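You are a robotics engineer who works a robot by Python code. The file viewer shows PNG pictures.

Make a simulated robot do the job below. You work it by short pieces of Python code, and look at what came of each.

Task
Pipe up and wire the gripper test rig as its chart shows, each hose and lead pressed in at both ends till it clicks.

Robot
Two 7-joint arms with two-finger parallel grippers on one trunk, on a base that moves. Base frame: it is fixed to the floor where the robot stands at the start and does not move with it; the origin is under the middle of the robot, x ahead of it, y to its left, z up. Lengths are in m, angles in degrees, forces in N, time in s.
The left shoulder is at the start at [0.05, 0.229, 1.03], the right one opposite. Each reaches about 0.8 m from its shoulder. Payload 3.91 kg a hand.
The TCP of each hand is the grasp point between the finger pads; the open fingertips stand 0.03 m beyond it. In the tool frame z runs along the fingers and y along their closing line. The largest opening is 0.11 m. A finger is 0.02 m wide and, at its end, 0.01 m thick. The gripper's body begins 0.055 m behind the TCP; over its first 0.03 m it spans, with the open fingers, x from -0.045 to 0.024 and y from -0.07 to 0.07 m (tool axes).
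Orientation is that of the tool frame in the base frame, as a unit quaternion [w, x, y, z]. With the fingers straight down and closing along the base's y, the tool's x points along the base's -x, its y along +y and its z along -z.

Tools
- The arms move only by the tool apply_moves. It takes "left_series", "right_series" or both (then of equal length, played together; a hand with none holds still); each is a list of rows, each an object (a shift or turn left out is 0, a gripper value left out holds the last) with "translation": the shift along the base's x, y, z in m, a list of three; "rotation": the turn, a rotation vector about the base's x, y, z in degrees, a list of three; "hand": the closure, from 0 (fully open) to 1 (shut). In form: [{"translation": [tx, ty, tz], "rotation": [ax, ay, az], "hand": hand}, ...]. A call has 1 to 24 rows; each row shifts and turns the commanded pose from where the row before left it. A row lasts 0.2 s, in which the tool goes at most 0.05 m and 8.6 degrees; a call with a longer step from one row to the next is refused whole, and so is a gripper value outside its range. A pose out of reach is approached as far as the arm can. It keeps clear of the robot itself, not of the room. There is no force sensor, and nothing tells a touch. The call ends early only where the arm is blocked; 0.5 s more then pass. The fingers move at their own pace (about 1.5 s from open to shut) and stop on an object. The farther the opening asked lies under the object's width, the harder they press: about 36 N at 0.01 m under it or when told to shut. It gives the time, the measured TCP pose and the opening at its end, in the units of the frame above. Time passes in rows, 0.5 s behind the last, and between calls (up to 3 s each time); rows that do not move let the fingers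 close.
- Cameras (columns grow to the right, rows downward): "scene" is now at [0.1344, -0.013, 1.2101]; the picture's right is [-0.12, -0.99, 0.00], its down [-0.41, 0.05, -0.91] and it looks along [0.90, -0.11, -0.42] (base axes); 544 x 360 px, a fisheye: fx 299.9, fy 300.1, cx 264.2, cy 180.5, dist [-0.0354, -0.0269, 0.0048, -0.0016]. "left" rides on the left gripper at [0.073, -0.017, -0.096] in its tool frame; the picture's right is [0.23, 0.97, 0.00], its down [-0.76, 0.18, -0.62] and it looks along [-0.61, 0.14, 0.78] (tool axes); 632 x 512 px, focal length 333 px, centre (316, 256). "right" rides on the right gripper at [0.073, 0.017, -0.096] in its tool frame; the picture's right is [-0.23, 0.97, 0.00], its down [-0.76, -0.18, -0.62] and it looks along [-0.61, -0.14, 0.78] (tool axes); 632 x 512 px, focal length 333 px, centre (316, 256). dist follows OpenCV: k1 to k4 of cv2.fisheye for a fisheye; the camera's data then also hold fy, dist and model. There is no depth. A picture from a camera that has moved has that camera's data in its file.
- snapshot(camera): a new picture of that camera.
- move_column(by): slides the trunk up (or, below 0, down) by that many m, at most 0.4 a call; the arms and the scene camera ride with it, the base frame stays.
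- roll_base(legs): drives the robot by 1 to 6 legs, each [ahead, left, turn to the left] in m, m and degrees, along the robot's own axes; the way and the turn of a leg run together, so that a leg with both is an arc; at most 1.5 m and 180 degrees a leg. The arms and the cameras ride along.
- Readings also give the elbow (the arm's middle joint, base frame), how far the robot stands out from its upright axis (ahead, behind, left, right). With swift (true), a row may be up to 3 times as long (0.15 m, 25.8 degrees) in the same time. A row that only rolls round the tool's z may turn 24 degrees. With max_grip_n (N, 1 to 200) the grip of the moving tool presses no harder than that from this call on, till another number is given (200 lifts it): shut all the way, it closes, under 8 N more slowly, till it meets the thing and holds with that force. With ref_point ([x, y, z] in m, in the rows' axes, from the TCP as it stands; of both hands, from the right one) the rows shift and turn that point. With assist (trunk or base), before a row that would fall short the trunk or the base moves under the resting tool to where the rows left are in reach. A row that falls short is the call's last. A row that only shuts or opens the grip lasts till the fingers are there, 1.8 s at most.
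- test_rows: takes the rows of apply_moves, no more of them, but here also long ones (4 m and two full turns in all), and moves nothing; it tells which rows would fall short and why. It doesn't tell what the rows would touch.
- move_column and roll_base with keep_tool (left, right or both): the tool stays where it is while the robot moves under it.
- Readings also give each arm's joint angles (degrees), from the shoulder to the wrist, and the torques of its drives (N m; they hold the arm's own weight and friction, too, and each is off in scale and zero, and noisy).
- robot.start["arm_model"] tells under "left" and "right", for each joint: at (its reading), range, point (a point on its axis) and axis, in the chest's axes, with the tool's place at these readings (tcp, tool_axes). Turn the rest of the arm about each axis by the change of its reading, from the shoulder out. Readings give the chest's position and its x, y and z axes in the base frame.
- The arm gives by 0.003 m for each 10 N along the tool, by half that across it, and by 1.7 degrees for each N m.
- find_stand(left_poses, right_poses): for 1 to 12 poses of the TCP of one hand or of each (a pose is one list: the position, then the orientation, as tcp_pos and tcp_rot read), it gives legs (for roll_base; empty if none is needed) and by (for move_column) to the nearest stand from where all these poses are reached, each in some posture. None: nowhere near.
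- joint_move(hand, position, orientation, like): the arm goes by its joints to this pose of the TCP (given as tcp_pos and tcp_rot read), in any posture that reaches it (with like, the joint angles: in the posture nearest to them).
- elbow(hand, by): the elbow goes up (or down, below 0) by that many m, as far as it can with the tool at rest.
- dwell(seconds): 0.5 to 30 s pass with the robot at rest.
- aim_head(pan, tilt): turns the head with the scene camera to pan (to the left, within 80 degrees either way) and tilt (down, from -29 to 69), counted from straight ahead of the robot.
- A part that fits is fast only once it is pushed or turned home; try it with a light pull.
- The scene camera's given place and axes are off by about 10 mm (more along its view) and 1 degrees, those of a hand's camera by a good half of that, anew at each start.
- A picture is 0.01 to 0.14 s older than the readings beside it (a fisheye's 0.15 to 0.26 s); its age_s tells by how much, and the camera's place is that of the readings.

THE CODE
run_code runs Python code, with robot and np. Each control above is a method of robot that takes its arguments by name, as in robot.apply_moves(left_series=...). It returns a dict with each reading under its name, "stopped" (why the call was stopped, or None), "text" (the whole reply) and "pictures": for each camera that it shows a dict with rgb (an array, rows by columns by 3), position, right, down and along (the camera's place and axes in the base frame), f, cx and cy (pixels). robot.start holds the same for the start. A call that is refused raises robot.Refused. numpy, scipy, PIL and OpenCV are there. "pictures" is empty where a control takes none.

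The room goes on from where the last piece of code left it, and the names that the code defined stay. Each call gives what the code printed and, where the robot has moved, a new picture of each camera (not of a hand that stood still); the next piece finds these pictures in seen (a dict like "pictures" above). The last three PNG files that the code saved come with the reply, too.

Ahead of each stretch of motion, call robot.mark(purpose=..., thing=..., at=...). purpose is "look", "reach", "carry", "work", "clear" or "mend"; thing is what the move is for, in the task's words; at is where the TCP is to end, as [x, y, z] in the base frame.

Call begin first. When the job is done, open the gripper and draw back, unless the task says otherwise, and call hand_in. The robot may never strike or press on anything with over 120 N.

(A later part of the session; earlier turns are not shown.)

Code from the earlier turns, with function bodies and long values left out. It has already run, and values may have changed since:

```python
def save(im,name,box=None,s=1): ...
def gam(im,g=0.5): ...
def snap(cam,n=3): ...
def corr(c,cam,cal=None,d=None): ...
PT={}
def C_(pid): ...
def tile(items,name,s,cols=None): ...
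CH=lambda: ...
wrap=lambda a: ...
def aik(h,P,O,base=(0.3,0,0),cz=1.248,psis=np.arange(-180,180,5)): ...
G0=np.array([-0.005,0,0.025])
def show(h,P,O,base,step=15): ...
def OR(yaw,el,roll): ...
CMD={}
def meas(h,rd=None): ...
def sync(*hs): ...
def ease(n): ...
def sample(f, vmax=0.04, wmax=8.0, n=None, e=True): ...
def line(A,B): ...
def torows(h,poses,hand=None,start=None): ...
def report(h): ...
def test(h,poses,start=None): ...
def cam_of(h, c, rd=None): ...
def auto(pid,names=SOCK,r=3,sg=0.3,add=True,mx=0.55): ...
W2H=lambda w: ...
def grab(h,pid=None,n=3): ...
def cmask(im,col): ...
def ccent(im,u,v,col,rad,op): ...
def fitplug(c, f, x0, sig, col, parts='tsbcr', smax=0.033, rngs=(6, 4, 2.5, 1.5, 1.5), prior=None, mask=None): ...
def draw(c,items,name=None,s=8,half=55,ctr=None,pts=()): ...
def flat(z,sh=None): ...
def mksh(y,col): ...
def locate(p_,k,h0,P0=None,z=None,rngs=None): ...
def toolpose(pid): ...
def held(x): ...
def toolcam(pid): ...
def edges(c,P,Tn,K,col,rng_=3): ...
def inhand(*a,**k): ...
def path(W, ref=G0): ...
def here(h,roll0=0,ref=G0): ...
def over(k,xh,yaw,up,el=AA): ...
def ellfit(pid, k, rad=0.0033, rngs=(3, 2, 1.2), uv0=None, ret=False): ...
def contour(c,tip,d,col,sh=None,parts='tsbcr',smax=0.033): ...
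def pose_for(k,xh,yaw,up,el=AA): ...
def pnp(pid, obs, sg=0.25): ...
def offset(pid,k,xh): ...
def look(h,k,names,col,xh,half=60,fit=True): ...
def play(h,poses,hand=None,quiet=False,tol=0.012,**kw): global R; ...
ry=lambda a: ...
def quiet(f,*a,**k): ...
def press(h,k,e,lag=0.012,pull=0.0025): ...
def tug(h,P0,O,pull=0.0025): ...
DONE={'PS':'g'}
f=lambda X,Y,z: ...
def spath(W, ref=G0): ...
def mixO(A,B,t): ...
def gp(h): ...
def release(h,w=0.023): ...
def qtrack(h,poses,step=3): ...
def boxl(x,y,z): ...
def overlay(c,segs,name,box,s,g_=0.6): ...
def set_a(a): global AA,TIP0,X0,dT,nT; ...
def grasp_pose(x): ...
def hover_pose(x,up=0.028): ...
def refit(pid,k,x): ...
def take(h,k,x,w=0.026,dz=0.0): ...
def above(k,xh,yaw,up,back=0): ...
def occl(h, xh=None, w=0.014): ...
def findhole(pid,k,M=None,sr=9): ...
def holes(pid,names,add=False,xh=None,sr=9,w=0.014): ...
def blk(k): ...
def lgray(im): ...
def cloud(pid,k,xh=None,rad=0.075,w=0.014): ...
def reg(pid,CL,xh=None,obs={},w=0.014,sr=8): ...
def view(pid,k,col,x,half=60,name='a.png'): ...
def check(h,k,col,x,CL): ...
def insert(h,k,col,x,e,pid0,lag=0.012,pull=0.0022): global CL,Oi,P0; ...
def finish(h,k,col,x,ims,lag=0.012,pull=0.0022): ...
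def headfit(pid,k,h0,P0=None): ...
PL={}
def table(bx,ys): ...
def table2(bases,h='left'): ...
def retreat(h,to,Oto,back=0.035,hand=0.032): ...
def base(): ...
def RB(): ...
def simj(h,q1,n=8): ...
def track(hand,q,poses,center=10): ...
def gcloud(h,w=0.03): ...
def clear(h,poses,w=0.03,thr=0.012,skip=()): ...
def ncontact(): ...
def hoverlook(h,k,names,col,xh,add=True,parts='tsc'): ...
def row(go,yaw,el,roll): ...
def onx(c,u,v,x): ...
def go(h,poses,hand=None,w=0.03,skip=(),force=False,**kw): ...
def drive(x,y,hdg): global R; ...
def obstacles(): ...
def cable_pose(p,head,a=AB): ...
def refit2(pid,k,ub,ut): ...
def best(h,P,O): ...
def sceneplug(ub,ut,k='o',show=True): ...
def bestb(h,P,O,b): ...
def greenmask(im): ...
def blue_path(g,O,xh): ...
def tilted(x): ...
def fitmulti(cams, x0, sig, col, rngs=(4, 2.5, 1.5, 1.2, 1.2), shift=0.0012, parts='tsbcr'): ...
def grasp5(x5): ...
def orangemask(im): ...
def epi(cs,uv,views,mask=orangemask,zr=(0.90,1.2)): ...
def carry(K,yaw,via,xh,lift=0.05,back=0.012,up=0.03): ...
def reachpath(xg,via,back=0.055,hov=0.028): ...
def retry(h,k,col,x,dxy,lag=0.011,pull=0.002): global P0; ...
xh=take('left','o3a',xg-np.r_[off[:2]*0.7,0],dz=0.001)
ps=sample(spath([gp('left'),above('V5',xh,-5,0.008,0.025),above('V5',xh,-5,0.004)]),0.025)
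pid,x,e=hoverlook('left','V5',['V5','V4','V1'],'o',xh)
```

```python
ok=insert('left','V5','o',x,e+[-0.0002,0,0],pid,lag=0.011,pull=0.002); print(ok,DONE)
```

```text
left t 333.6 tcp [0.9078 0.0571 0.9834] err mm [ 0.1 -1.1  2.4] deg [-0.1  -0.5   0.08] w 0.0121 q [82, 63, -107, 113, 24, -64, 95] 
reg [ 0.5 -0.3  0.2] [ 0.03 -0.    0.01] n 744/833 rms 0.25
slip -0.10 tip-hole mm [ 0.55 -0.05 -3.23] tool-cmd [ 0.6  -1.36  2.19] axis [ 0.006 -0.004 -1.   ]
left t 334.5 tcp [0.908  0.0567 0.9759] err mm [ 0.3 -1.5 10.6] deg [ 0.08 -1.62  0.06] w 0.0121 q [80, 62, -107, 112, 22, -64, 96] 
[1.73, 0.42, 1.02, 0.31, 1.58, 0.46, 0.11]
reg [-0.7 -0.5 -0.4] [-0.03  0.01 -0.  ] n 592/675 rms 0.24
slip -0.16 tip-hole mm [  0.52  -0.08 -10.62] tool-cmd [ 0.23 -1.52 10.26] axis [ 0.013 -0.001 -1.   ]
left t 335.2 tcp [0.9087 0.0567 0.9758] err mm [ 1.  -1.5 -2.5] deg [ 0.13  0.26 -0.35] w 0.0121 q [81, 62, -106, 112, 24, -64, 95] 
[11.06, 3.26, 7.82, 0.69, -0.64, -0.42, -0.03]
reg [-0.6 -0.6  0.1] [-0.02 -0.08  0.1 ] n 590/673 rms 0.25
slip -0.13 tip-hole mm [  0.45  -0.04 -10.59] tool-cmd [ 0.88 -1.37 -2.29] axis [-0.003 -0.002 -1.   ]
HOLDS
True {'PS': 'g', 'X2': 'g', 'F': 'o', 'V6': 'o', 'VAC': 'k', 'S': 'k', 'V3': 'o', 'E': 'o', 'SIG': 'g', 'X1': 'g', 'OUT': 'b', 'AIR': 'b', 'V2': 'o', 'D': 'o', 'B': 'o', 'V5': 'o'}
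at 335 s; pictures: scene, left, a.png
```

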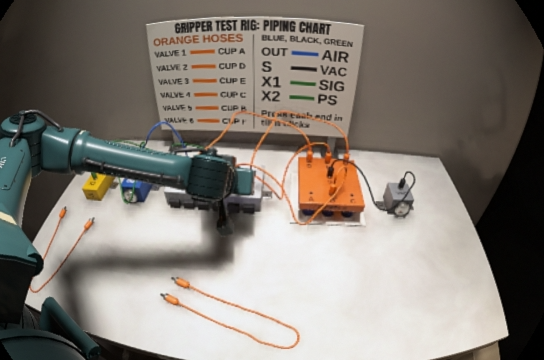

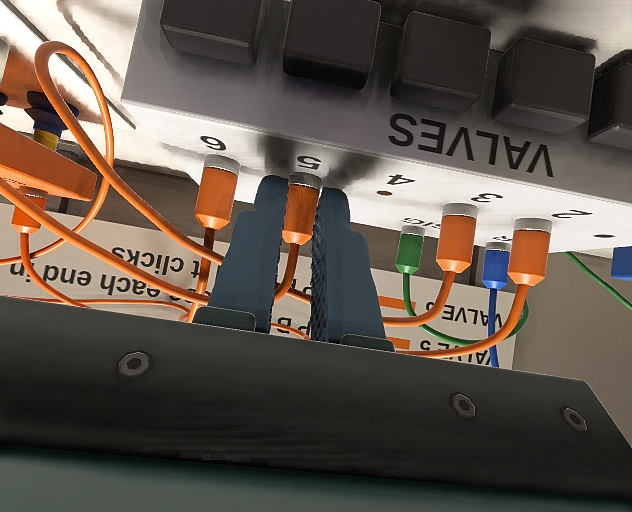

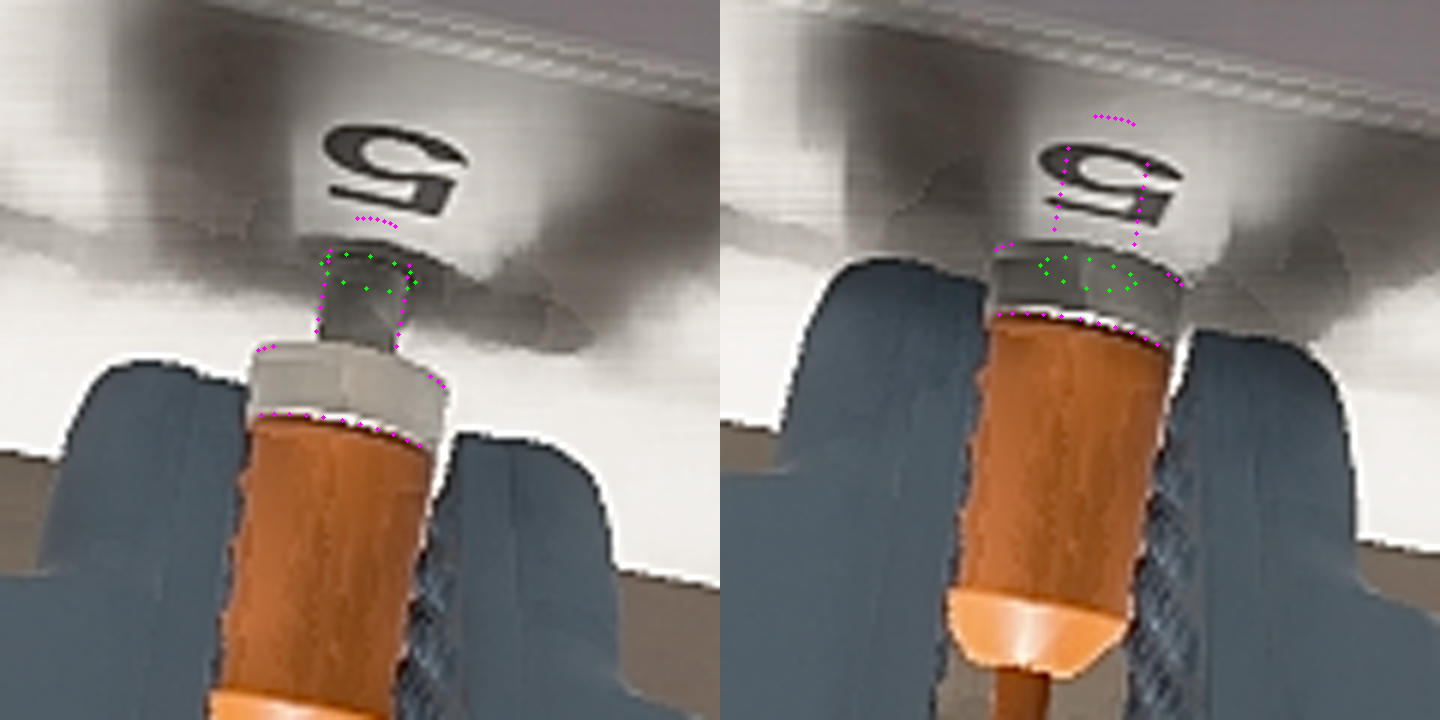

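```python
CMD['left']=(CMD['left'][0]+[0.0,-0.0007,0],CMD['left'][1])
xg=sceneplug((183,284),(172,279),'o',True); print(PL['o2a'])
set_a(42); poses=reachpath(xg,[(0.835,0.075,1.035,0.2),(0.75,0.11,1.01,0.7)])
print(np.round([np.linalg.norm(p[0]-0.19*p[1][:,2]-(CH()+RB()@[0.05,0.229,0])) for p in poses],2))
```

```text
init [0.6956 0.128  0.905 ] 71.7 fit [ 0.6954  0.1272 70.9243] 0.19 69.7
[ 0.6956  0.1274 71.0227]
19
([68, 70, -82, 128, 33, -78, 78], 0.0)
([73, 73, -79, 133, 50, -86, 53], 0.0)
([82, 71, -87, 132, 61, -94, 35], 0.0)
([93, 65, -100, 131, 69, -100, 20], 0.0)
([100, 57, -114, 132, 75, -104, 12], 0.0)
([96, 44, -126, 129, 75, -104, 5], 0.0)
([92, 42, -126, 127, 72, -104, 4], 0.0)
near: {('fing', 'plugV6'): (7.6, 0), ('fing', 'plugV5'): (9.5, 0), ('fing', 'table'): (0.3, 19)} of 20
every row is in reach
[  92   38 -132  123   71  -97    6   15  115]
[0.35 0.32 0.3  0.29 0.28 0.28 0.28 0.28 0.28 0.29 0.29 0.29 0.29 0.29 0.28 0.28 0.28 0.3  0.31]
at 335 s; pictures: scene, a.png
```

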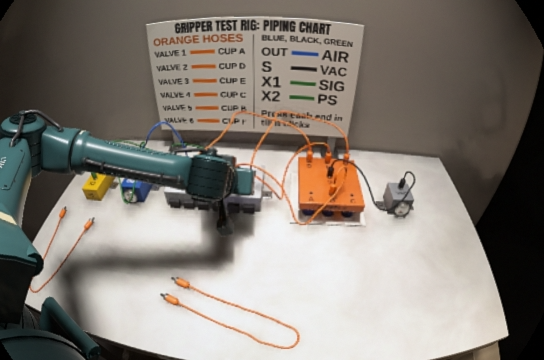

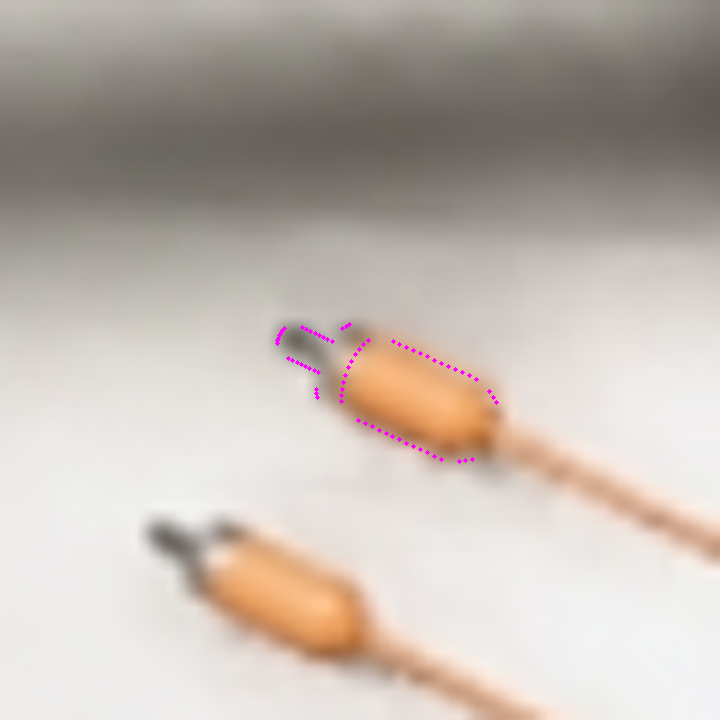

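```python
release('left',0.021)
robot.mark(purpose='reach',thing='plug of an orange hose (for valve 4 to cup C)',at=grasp_pose(xg)[0].tolist())
play('left',poses,hand=[None,None,None]+[W2H(0.03)]*(len(poses)-3))
pid=grab('left'); xg,info=refit(pid,'o2a',xg); off=toolpose(pid)[0]-CMD['left'][0]; print(off)
```

```text
left t 340.1 tcp [0.69   0.1111 0.9545] err mm [-0.6 -2.2 -0.8] deg [ 0.27 -0.06 -0.19] w 0.0303 q [88, 44, -122, 126, 70, -107, 3] 
o2a [ 0.6939  0.1279 70.9474] rms 0.27 n 47.5
[-0.0002 -0.0009 -0.0006]
at 340 s; pictures: scene, left, a.png
```

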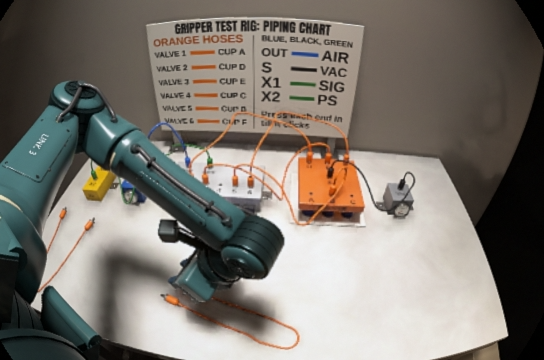

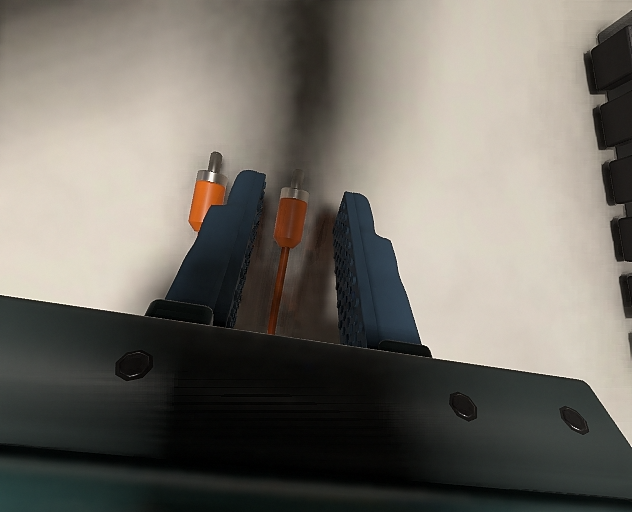

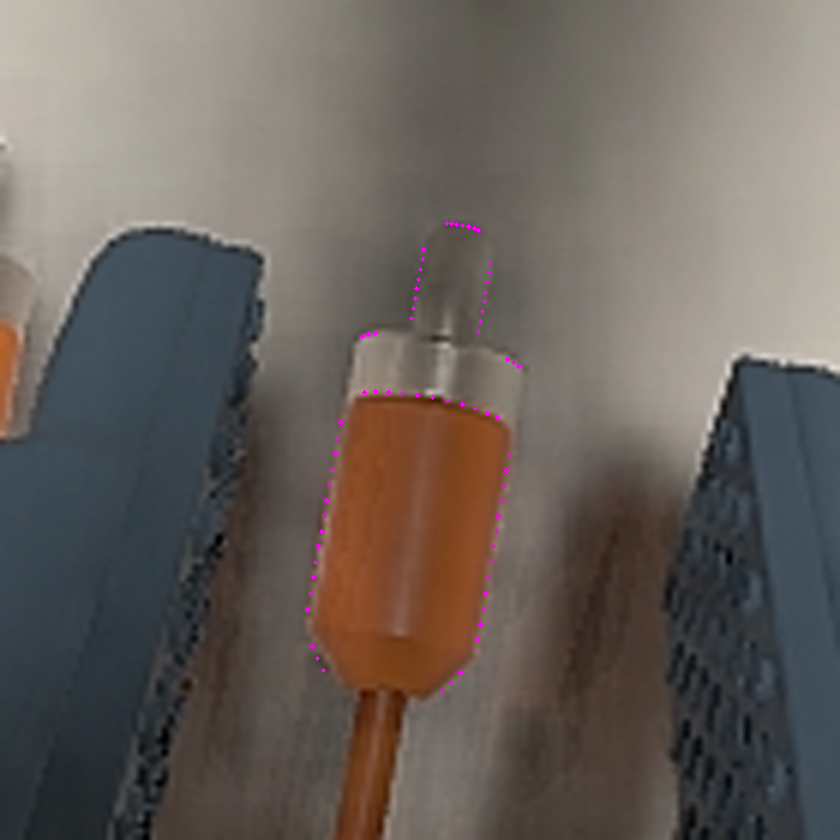

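```python
xh=take('left','o2a',xg-np.r_[off[:2]*0.7,0],dz=0.001); print(xh,ncontact()); xh[2]=0.5*(xh[2]+ncontact())
poses=carry('V4',-3,[(0.76,0.115,1.02,0.35),(0.83,0.10,1.03,0.8),(0.865,0.093,1.0,1.0)],xh,lift=0.04,back=0.035,up=0.012)
print(np.round([p[0]+p[1]@G0 for p in poses[-6:]],3))
```

```text
left t 341.9 tcp [0.6881 0.1125 0.9295] err mm [-1.1 -2.   1.2] deg [ 0.36 -0.12 -0.33] w 0.0125 q [85, 42, -123, 124, 67, -105, 4] 
l151 in hand d,y,n mm [ 42.02   0.94 -24.37] yaw,pitch [ 1.32 -0.33] rms 0.27 30.4
nominal [ 41.3   0.  -22.3]
[ 0.042   0.0009 -0.0244  1.3159 -0.3317] -0.023417259403459206
20
([98, 52, -120, 133, 73, -104, 11], 0.0)
([100, 63, -109, 132, 72, -101, 16], 0.0)
([92, 71, -98, 132, 65, -95, 28], 0.0)
([81, 76, -88, 134, 55, -87, 44], 0.0)
([69, 77, -80, 134, 41, -80, 65], 0.0)
([54, 73, -75, 128, 21, -74, 88], 0.0)
([51, 68, -70, 115, 22, -68, 81], 0.0)
near: {('fing', 'plugV5'): (10.5, 20), ('fing', 'V'): (3.5, 20)} of 21
wrist-shoulder 0.27
[[0.836 0.099 1.028]
 [0.844 0.097 1.021]
 [0.854 0.095 1.009]
 [0.875 0.092 0.994]
 [0.912 0.089 0.981]
 [0.93  0.088 0.977]]
at 342 s; pictures: scene, left, a.png
```

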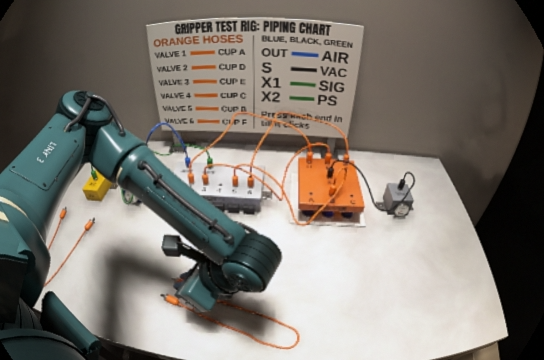

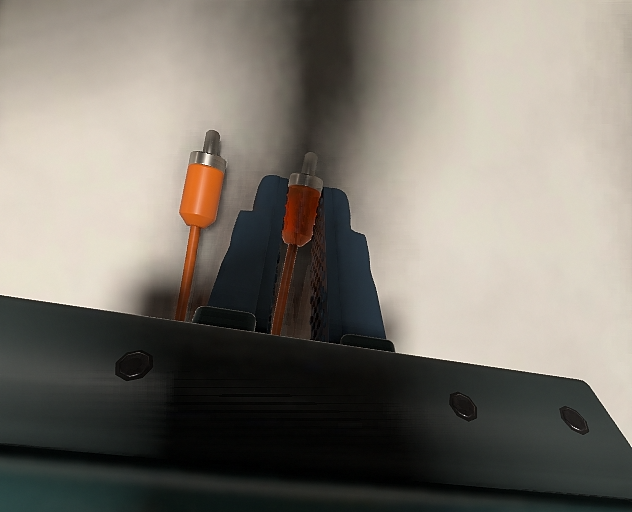

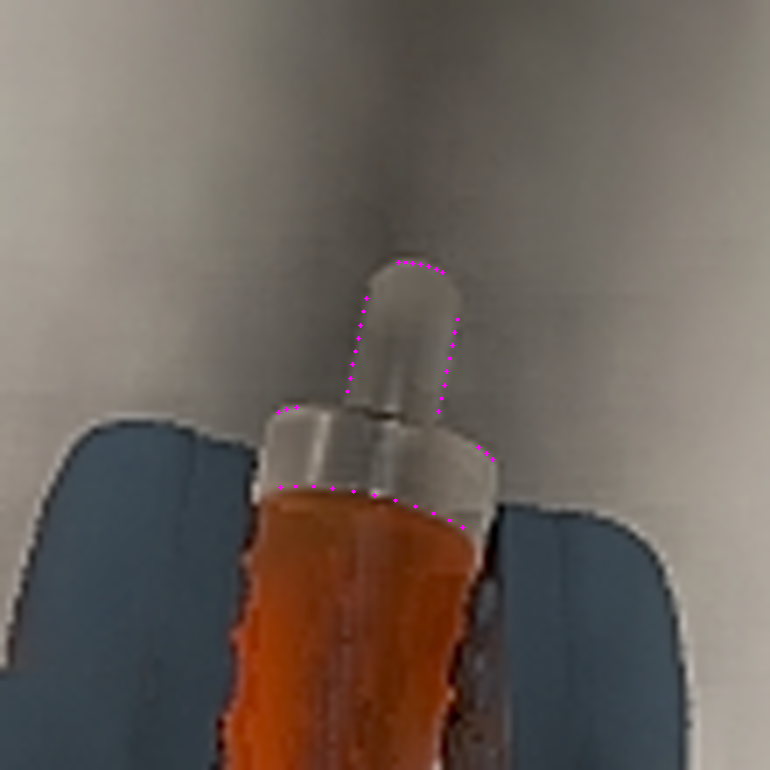

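```python
robot.mark(purpose='carry',thing='orange hose plug to valve 4',at=poses[-1][0].tolist())
ps=poses[:-2]+sample(spath([(poses[-3][0]+poses[-3][1]@G0,poses[-3][1]),above('V4',xh,-3,0.008,0.025),above('V4',xh,-3,0.004)]),0.028,e=False)
go('left',[(p+[-0.0003,0.0007,0.0003],o) for p,o in ps],w=0.0125)
pid,x,e=hoverlook('left','V4',['V4','V1'],'o',xh)
```

```text
q [85, 74, -91, 133, 59, -90, 38] [49, 67, -68, 115, 22, -68, 81] max err 0.0
near: {('fing', 'plugV3'): (11.7, 20), ('fing', 'plugV5'): (11.8, 20)} of 21
left t 346.6 tcp [0.9089 0.0896 0.9916] err mm [ 0.7 -0.   0.8] deg [ 0.23  0.09 -0.04] w 0.0125 q [83, 68, -107, 115, 25, -63, 93] 
l152 in hand d,y,n mm [ 41.68   0.93 -23.88] yaw,pitch [ 1.43 -0.3 ] rms 0.27 36.1
l152 V4:d[0.0, 1.8] sc0.65 rms0.19 n36; V1:d[0.0, 1.4] sc1.00 rms0.13 n36
dp [-0.1 -0.1 -0.6] {'V4': [0.0, -0.1], 'V1': [-0.0, 0.1]}
tip-hole mm [ 0.36 -0.08  4.54] tool-cmd [ 0.72 -0.97 -0.01] axis [ 0.005  0.03  -1.   ]
at 347 s; pictures: scene, left, a.png
```

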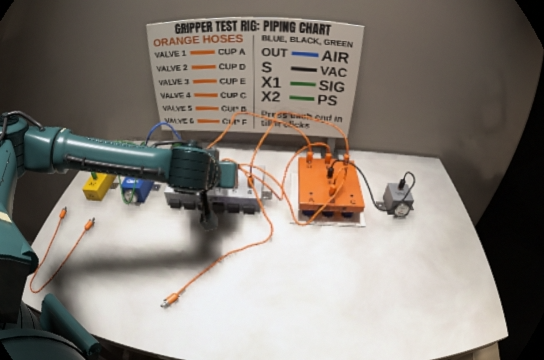

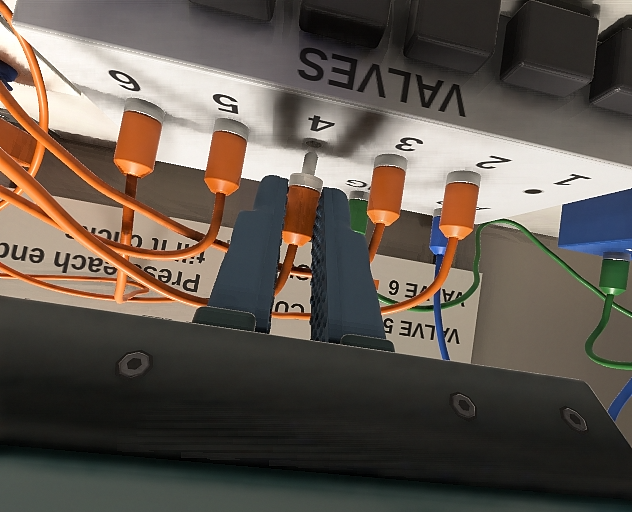

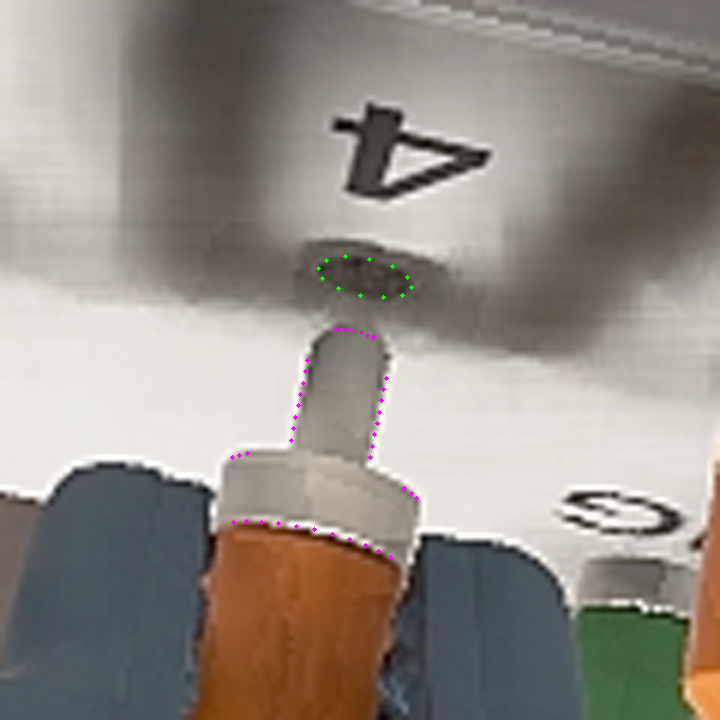

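```python
ok=insert('left','V4','o',x,e,pid,lag=0.011,pull=0.002); print(ok,DONE)
```

```text
left t 347.8 tcp [0.9084 0.089  0.9821] err mm [ 0.5 -0.7  1.3] deg [ 0.28 -0.    0.11] w 0.0125 q [84, 67, -110, 114, 24, -62, 95] 
reg [0.5 0.3 0.4] [-0.04  0.02  0.02] n 1091/1267 rms 0.25
slip -0.10 tip-hole mm [ 0.57  0.01 -3.34] tool-cmd [ 1.37 -0.94  2.1 ] axis [ 0.003  0.03  -1.   ]
left t 348.8 tcp [0.9088 0.0886 0.9746] err mm [ 0.9 -1.1  9.5] deg [-0.18 -1.31  0.19] w 0.0125 q [83, 67, -110, 113, 22, -62, 96] 
[1.58, -0.01, 0.4, 0.92, 1.98, 0.54, -0.03]
reg [ 0.3 -0.1  0.1] [-0.14 -0.03  0.06] n 857/1043 rms 0.23
slip -0.18 tip-hole mm [  0.63   0.2  -10.79] tool-cmd [ 0.98 -0.47 10.01] axis [ 0.014  0.021 -1.   ]
left t 349.6 tcp [0.9092 0.0885 0.9749] err mm [ 1.3 -1.2 -3.2] deg [0.14 0.35 0.17] w 0.0125 q [83, 67, -110, 114, 24, -62, 96] 
[10.33, 2.49, 8.78, 1.19, -1.03, -0.3, 0.05]
reg [-0.1  0.3 -0.1] [ 0.03 -0.01  0.02] n 870/1042 rms 0.24
slip -0.20 tip-hole mm [  0.59   0.33 -10.74] tool-cmd [ 1.44 -0.61 -2.67] axis [ 0.002  0.028 -1.   ]
HOLDS
True {'PS': 'g', 'X2': 'g', 'F': 'o', 'V6': 'o', 'VAC': 'k', 'S': 'k', 'V3': 'o', 'E': 'o', 'SIG': 'g', 'X1': 'g', 'OUT': 'b', 'AIR': 'b', 'V2': 'o', 'D': 'o', 'B': 'o', 'V5': 'o', 'V4': 'o'}
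at 350 s; pictures: scene, left, a.png
```

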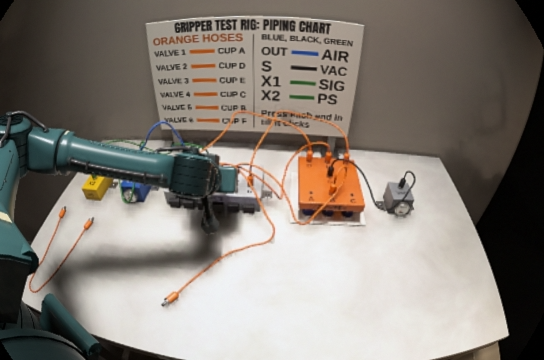

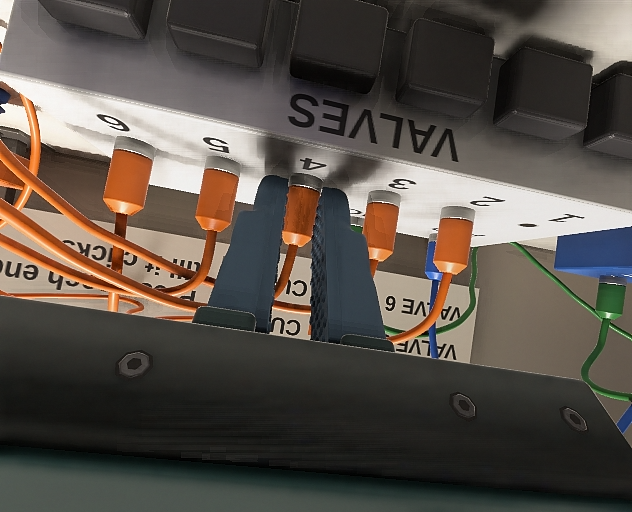

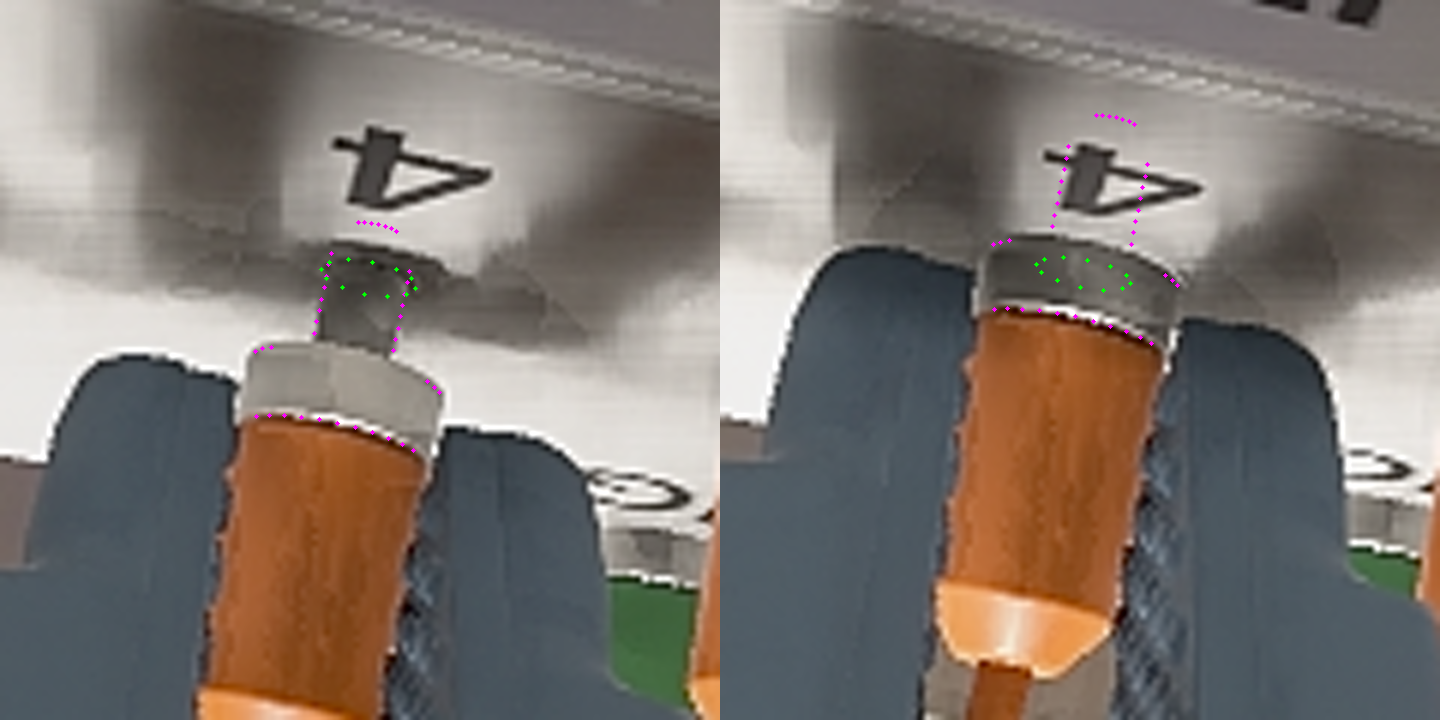

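```python
xg=sceneplug((173,297),(163,304),'o',True)
set_a(42); poses=reachpath(xg,[(0.825,0.105,1.035,0.25),(0.725,0.125,1.01,0.75)])
print(np.round([np.linalg.norm(p[0]-0.19*p[1][:,2]-(CH()+RB()@[0.05,0.229,0])) for p in poses],2))
```

```text
init [0.6644 0.1401 0.905 ] 138.3 fit [  0.6634   0.1412 142.0924] 0.13 69.3
15
([69, 75, -81, 129, 38, -76, 79], 0.0)
([76, 76, -77, 128, 68, -88, 62], 0.0)
([88, 71, -89, 122, 87, -97, 52], 0.0)
([92, 66, -103, 117, 101, -102, 45], 0.0)
([81, 59, -108, 109, 103, -101, 38], 0.0)
([81, 59, -108, 109, 103, -101, 38], 0.0)
near: {('fing', 'plugV3'): (6.8, 0), ('fing', 'plugV5'): (6.8, 0), ('fing', 'plugV4'): (9.9, 0), ('fing', 'table'): (0.3, 15)} of 16
every row is in reach
[  86   55 -120  106  -76   93 -145   22  110]
[0.35 0.31 0.3  0.29 0.3  0.3  0.31 0.32 0.33 0.34 0.35 0.35 0.35 0.37 0.39]
at 350 s; pictures: scene, a.png
```

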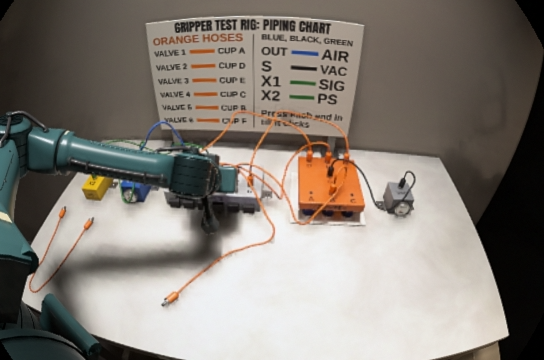

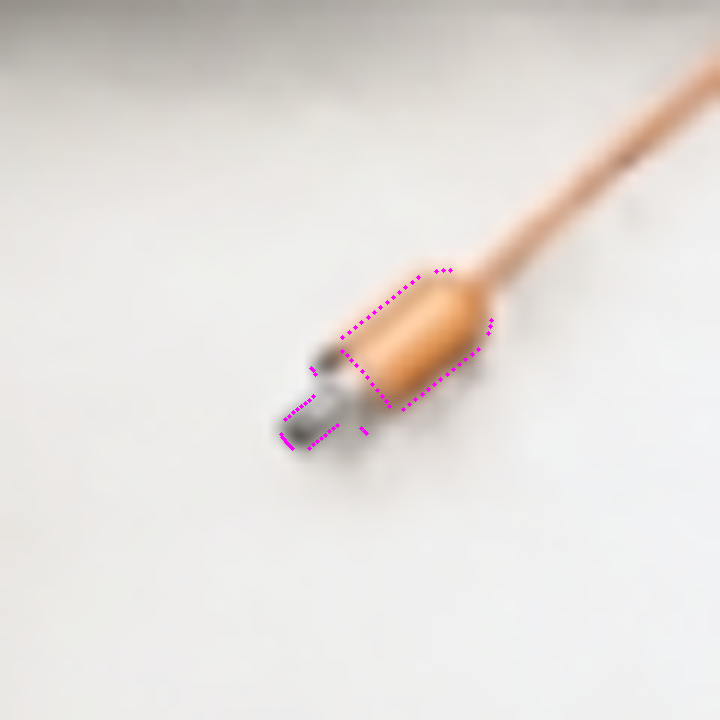

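```python
release('left',0.020)
robot.mark(purpose='reach',thing='other plug of the valve 4 hose',at=grasp_pose(xg)[0].tolist())
play('left',poses,hand=[None,None,None]+[W2H(0.032)]*(len(poses)-3))
pid=grab('left'); xg,info=refit(pid,'o2b',xg); off=toolpose(pid)[0]-CMD['left'][0]; print(off)
```

```text
left t 353.7 tcp [0.6747 0.1333 0.9559] err mm [-0.4  1.2  0.6] deg [ 0.04  0.15 -0.22] w 0.0323 q [85, 58, -112, 109, 104, -99, 37] 
o2b [  0.6628   0.1414 142.9211] rms 0.21 n 72.0
[-0.0003  0.0017  0.0009]
at 354 s; pictures: scene, left, a.png
```

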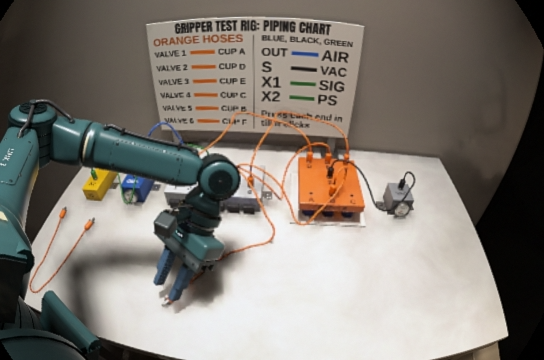

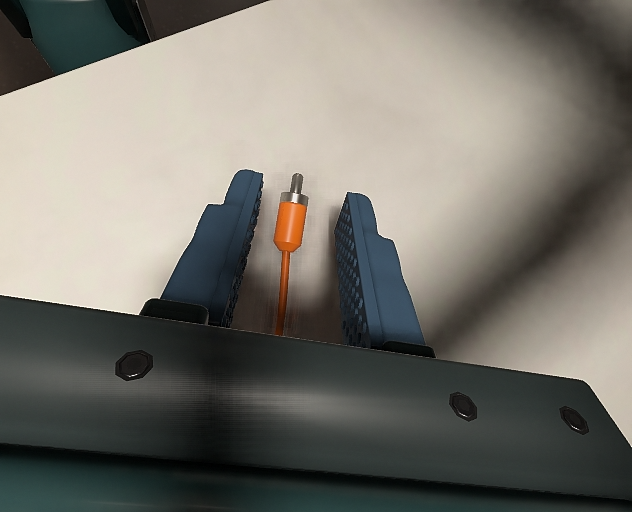

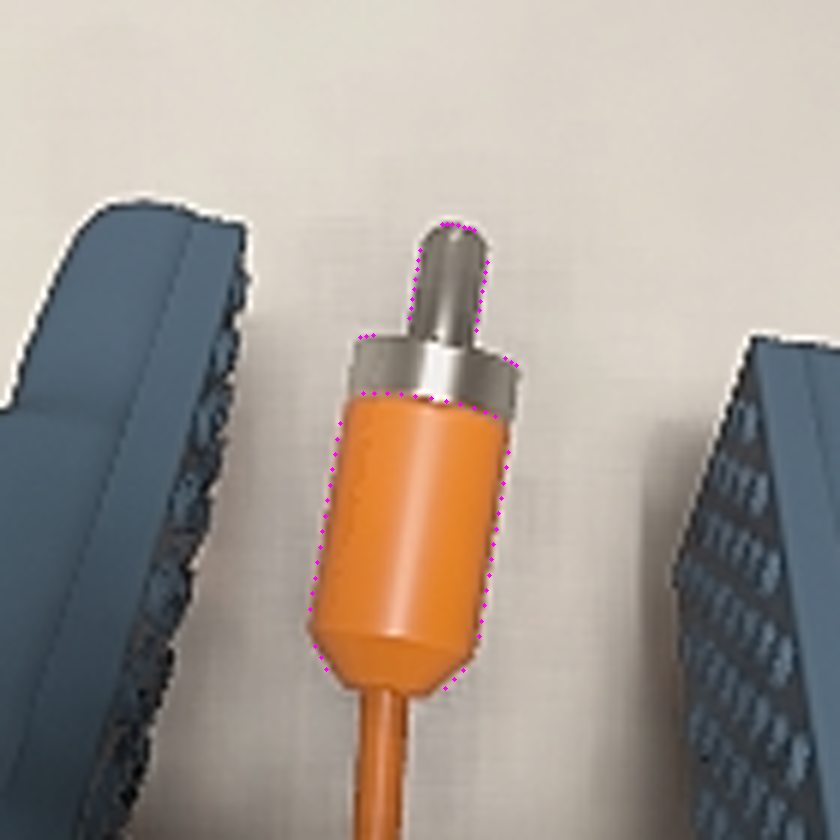

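```python
xh=take('left','o2b',xg-np.r_[off[:2]*0.6,0],dz=0.001); print(xh,ncontact()); xh[2]=0.5*(xh[2]+ncontact())
YC=6
poses=carry('C',YC,[(0.685,0.08,1.04,0.22),(0.72,-0.06,1.10,0.48),(0.775,-0.19,1.08,0.75),(0.83,-0.212,1.03,1.0)],xh,lift=0.04,back=0.03,up=0.014)
print(np.round([p[0]+p[1]@G0 for p in poses[-6:]],3)); print(np.round([np.linalg.norm(p[0]+p[1]@G0-PT['V4']-[0,0,.02]) for p in poses],2))
```

```text
left t 355.5 tcp [0.6749 0.131  0.9299] err mm [ 0.  -0.5  1.6] deg [0.15 0.21 0.21] w 0.0123 q [81, 56, -113, 106, 102, -96, 36] 
l157 in hand d,y,n mm [ 43.47   0.26 -24.8 ] yaw,pitch [-0.12 -0.28] rms 0.19 40.0
nominal [ 41.3   0.  -22.3]
[ 0.0435  0.0003 -0.0248 -0.1239 -0.2808] -0.023417259403459206
18
([91, 63, -104, 119, 105, -102, 50], 0.0)
([107, 51, -103, 120, 109, -97, 68], 0.0)
([112, 32, -103, 111, 102, -91, 85], 0.0)
([108, 14, -105, 97, 84, -88, 99], 0.0)
([96, 8, -107, 91, 55, -93, 115], 0.0)
([80, 12, -97, 80, 34, -90, 104], 0.0)
([80, 12, -97, 80, 34, -90, 104], 0.0)
near: {('fing', 'C'): (5.0, 18)} of 19
wrist-shoulder 0.34
[[ 0.785 -0.197  1.073]
 [ 0.801 -0.206  1.058]
 [ 0.819 -0.211  1.04 ]
 [ 0.844 -0.208  1.018]
 [ 0.876 -0.2    0.999]
 [ 0.895 -0.198  0.994]]
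[0.28 0.27 0.26 0.26 0.26 0.26 0.27 0.29 0.3  0.31 0.33 0.34 0.34 0.34 0.33 0.31 0.3  0.29]
at 356 s; pictures: scene, left, a.png
```

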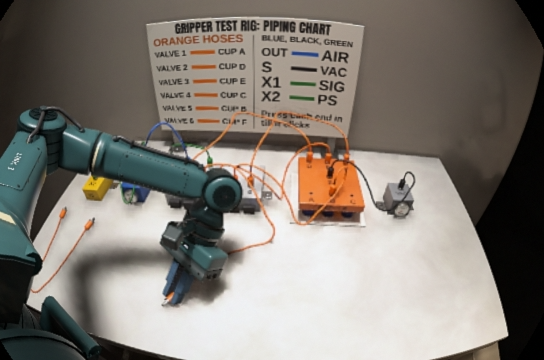

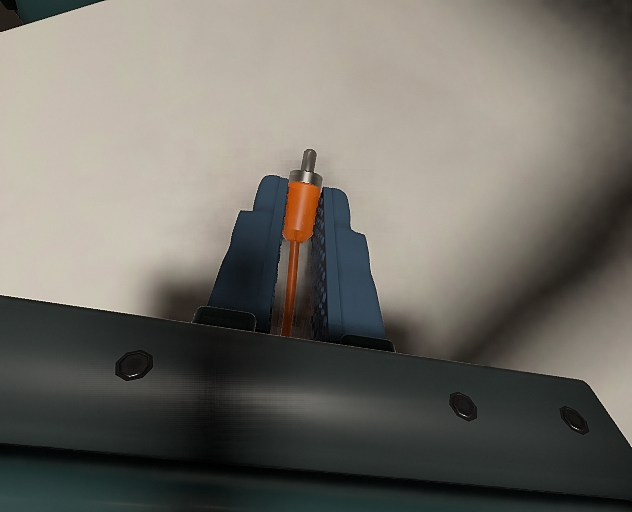

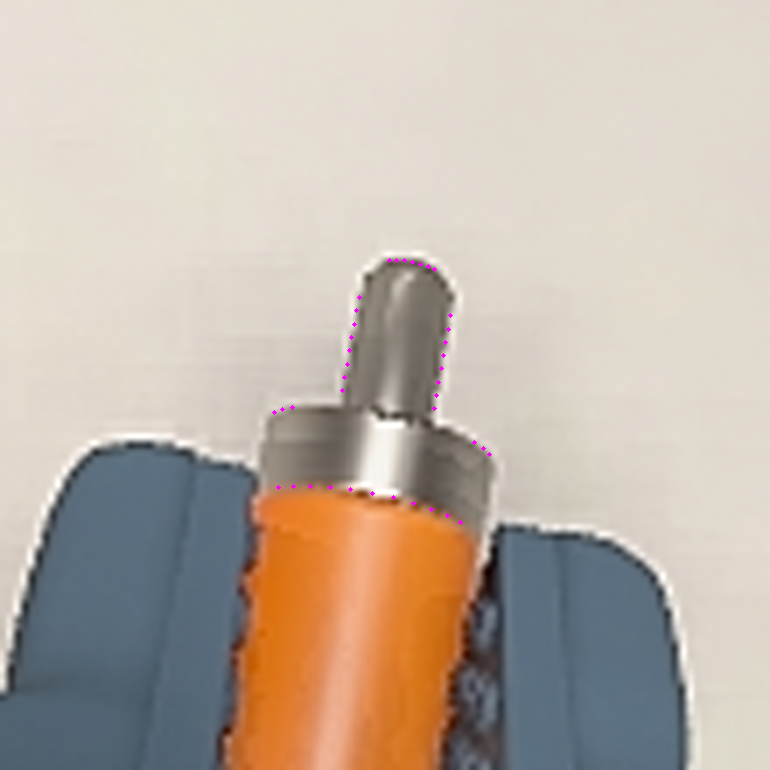

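```python
robot.mark(purpose='carry',thing='valve 4 hose plug to cup C',at=poses[-1][0].tolist())
go('left',poses[:-2],w=0.0125)
pid=grab('left'); ob=holes(pid,['C','A'],False,xh); c,_=snap('scene',2); cs=corr(c,'scene'); save(gam(c['rgb'],0.8),'b.png',(170,70,420,270),5)
```

```text
q [112, 32, -103, 111, 102, -91, 85] [89, 9, -105, 88, 45, -94, 114] max err 0.0
near: {} of 16
left t 359.2 tcp [ 0.8254 -0.2083  1.0309] err mm [ 3.3  2.3 -0.2] deg [-0.14 -0.11 -0.04] w 0.0123 q [99, 6, -117, 88, 56, -85, 121] 
l158 C:d[0.3, 1.6] sc0.99 rms0.18 n36; A:d[-0.5, 1.2] sc0.97 rms0.23 n36
at 359 s; pictures: scene, left, b.png
```

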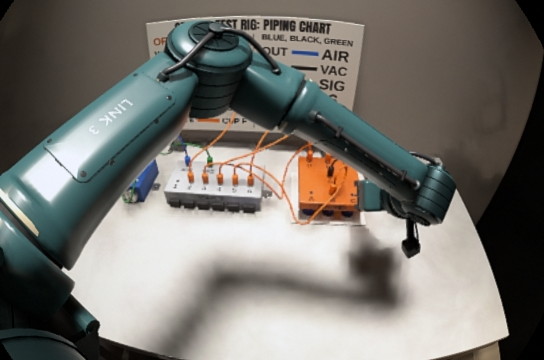

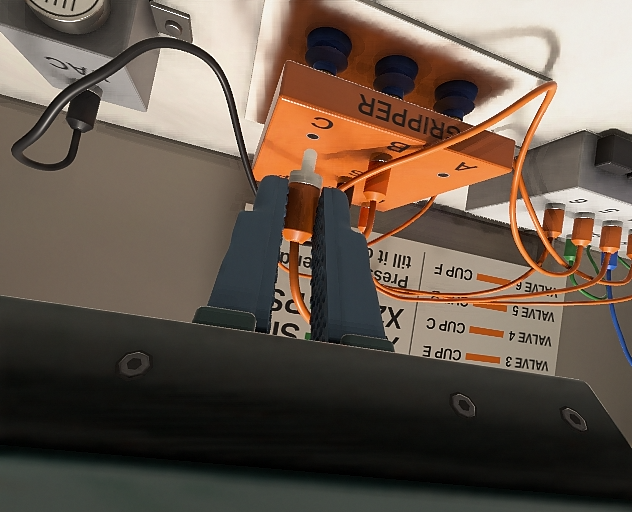

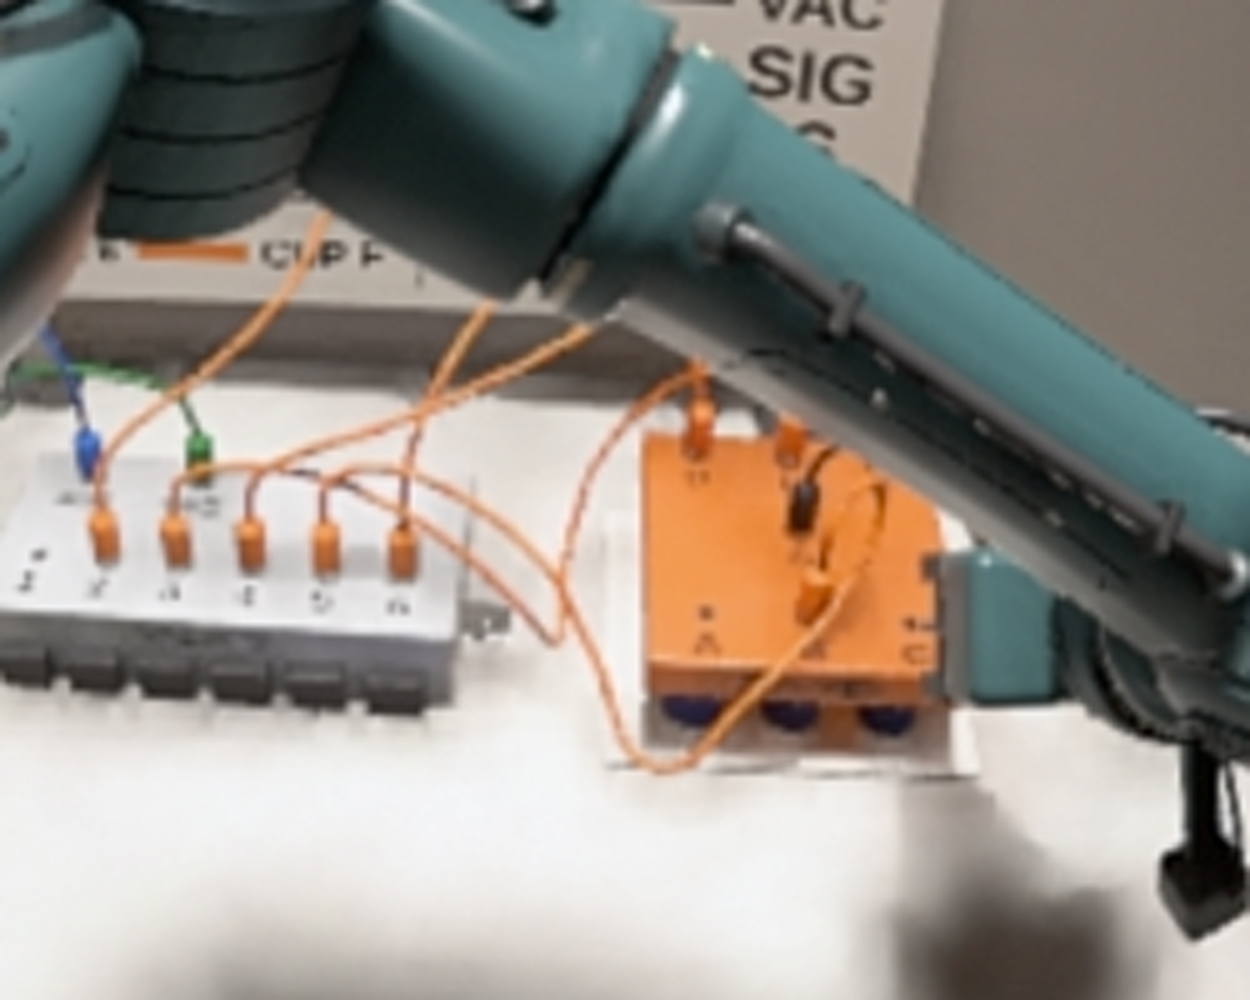

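```python
play('left',[(p+[-0.0015,-0.0012,0.0005],o) for p,o in poses[-2:]])
pid,x,e=hoverlook('left','C',['C','A'],'o',xh)
```

```text
left t 360.2 tcp [ 0.8738 -0.2009  1.009 ] err mm [2.3 1.  1.7] deg [-0.05  0.15  0.01] w 0.0123 q [96, 7, -120, 80, 54, -78, 116] 
l159 in hand d,y,n mm [ 43.1    0.43 -24.07] yaw,pitch [ 0.34 -0.21] rms 0.35 40.0
l159 C:d[-0.2, 1.7] sc0.53 rms0.35 n35; A:d[-0.7, 1.0] sc0.95 rms0.27 n36
dp [-0.4 -0.1 -0.4] {'C': [0.0, -0.1], 'A': [0.0, 0.1]}
tip-hole mm [ 0.28 -0.24  5.32] tool-cmd [1.92 0.89 0.55] axis [ 0.001  0.006 -1.   ]
at 360 s; pictures: scene, left, a.png
```

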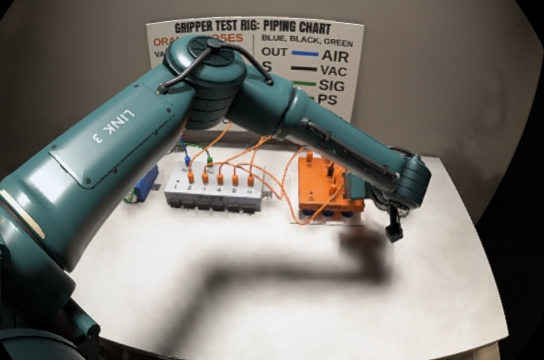

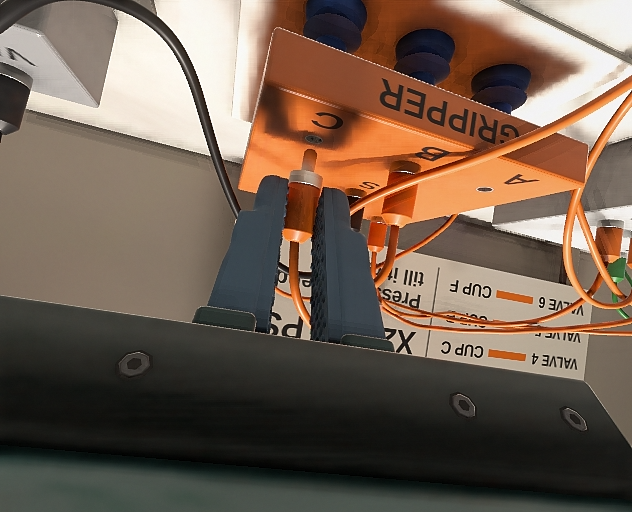

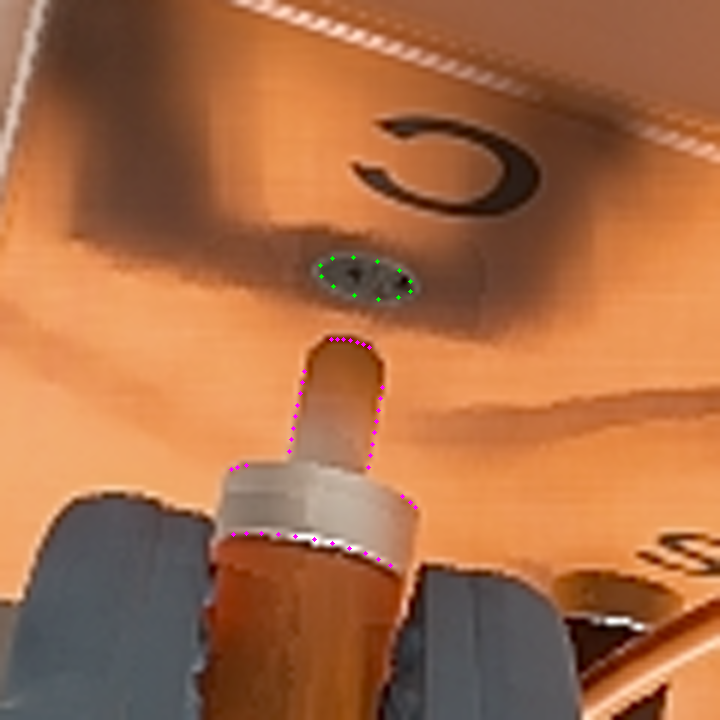

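```python
ok=insert('left','C','o',x,e,pid,lag=0.011,pull=0.002); print(ok,DONE)
```

```text
left t 361.3 tcp [ 0.8717 -0.2007  1.0022] err mm [0.5 1.  5.7] deg [-0.2  -0.67 -0.09] w 0.0123 q [95, 7, -120, 80, 52, -78, 117] 
reg [ 1.3 -0.4 -0.2] [-0.17 -0.1  -0.03] n 633/898 rms 0.39
slip -0.19 tip-hole mm [ 0.63 -1.03 -0.64] tool-cmd [2.05 0.15 4.96] axis [ 0.012  0.002 -1.   ]
NOT ENTERED
False {'PS': 'g', 'X2': 'g', 'F': 'o', 'V6': 'o', 'VAC': 'k', 'S': 'k', 'V3': 'o', 'E': 'o', 'SIG': 'g', 'X1': 'g', 'OUT': 'b', 'AIR': 'b', 'V2': 'o', 'D': 'o', 'B': 'o', 'V5': 'o', 'V4': 'o'}
at 361 s; pictures: scene, left, a.png
```

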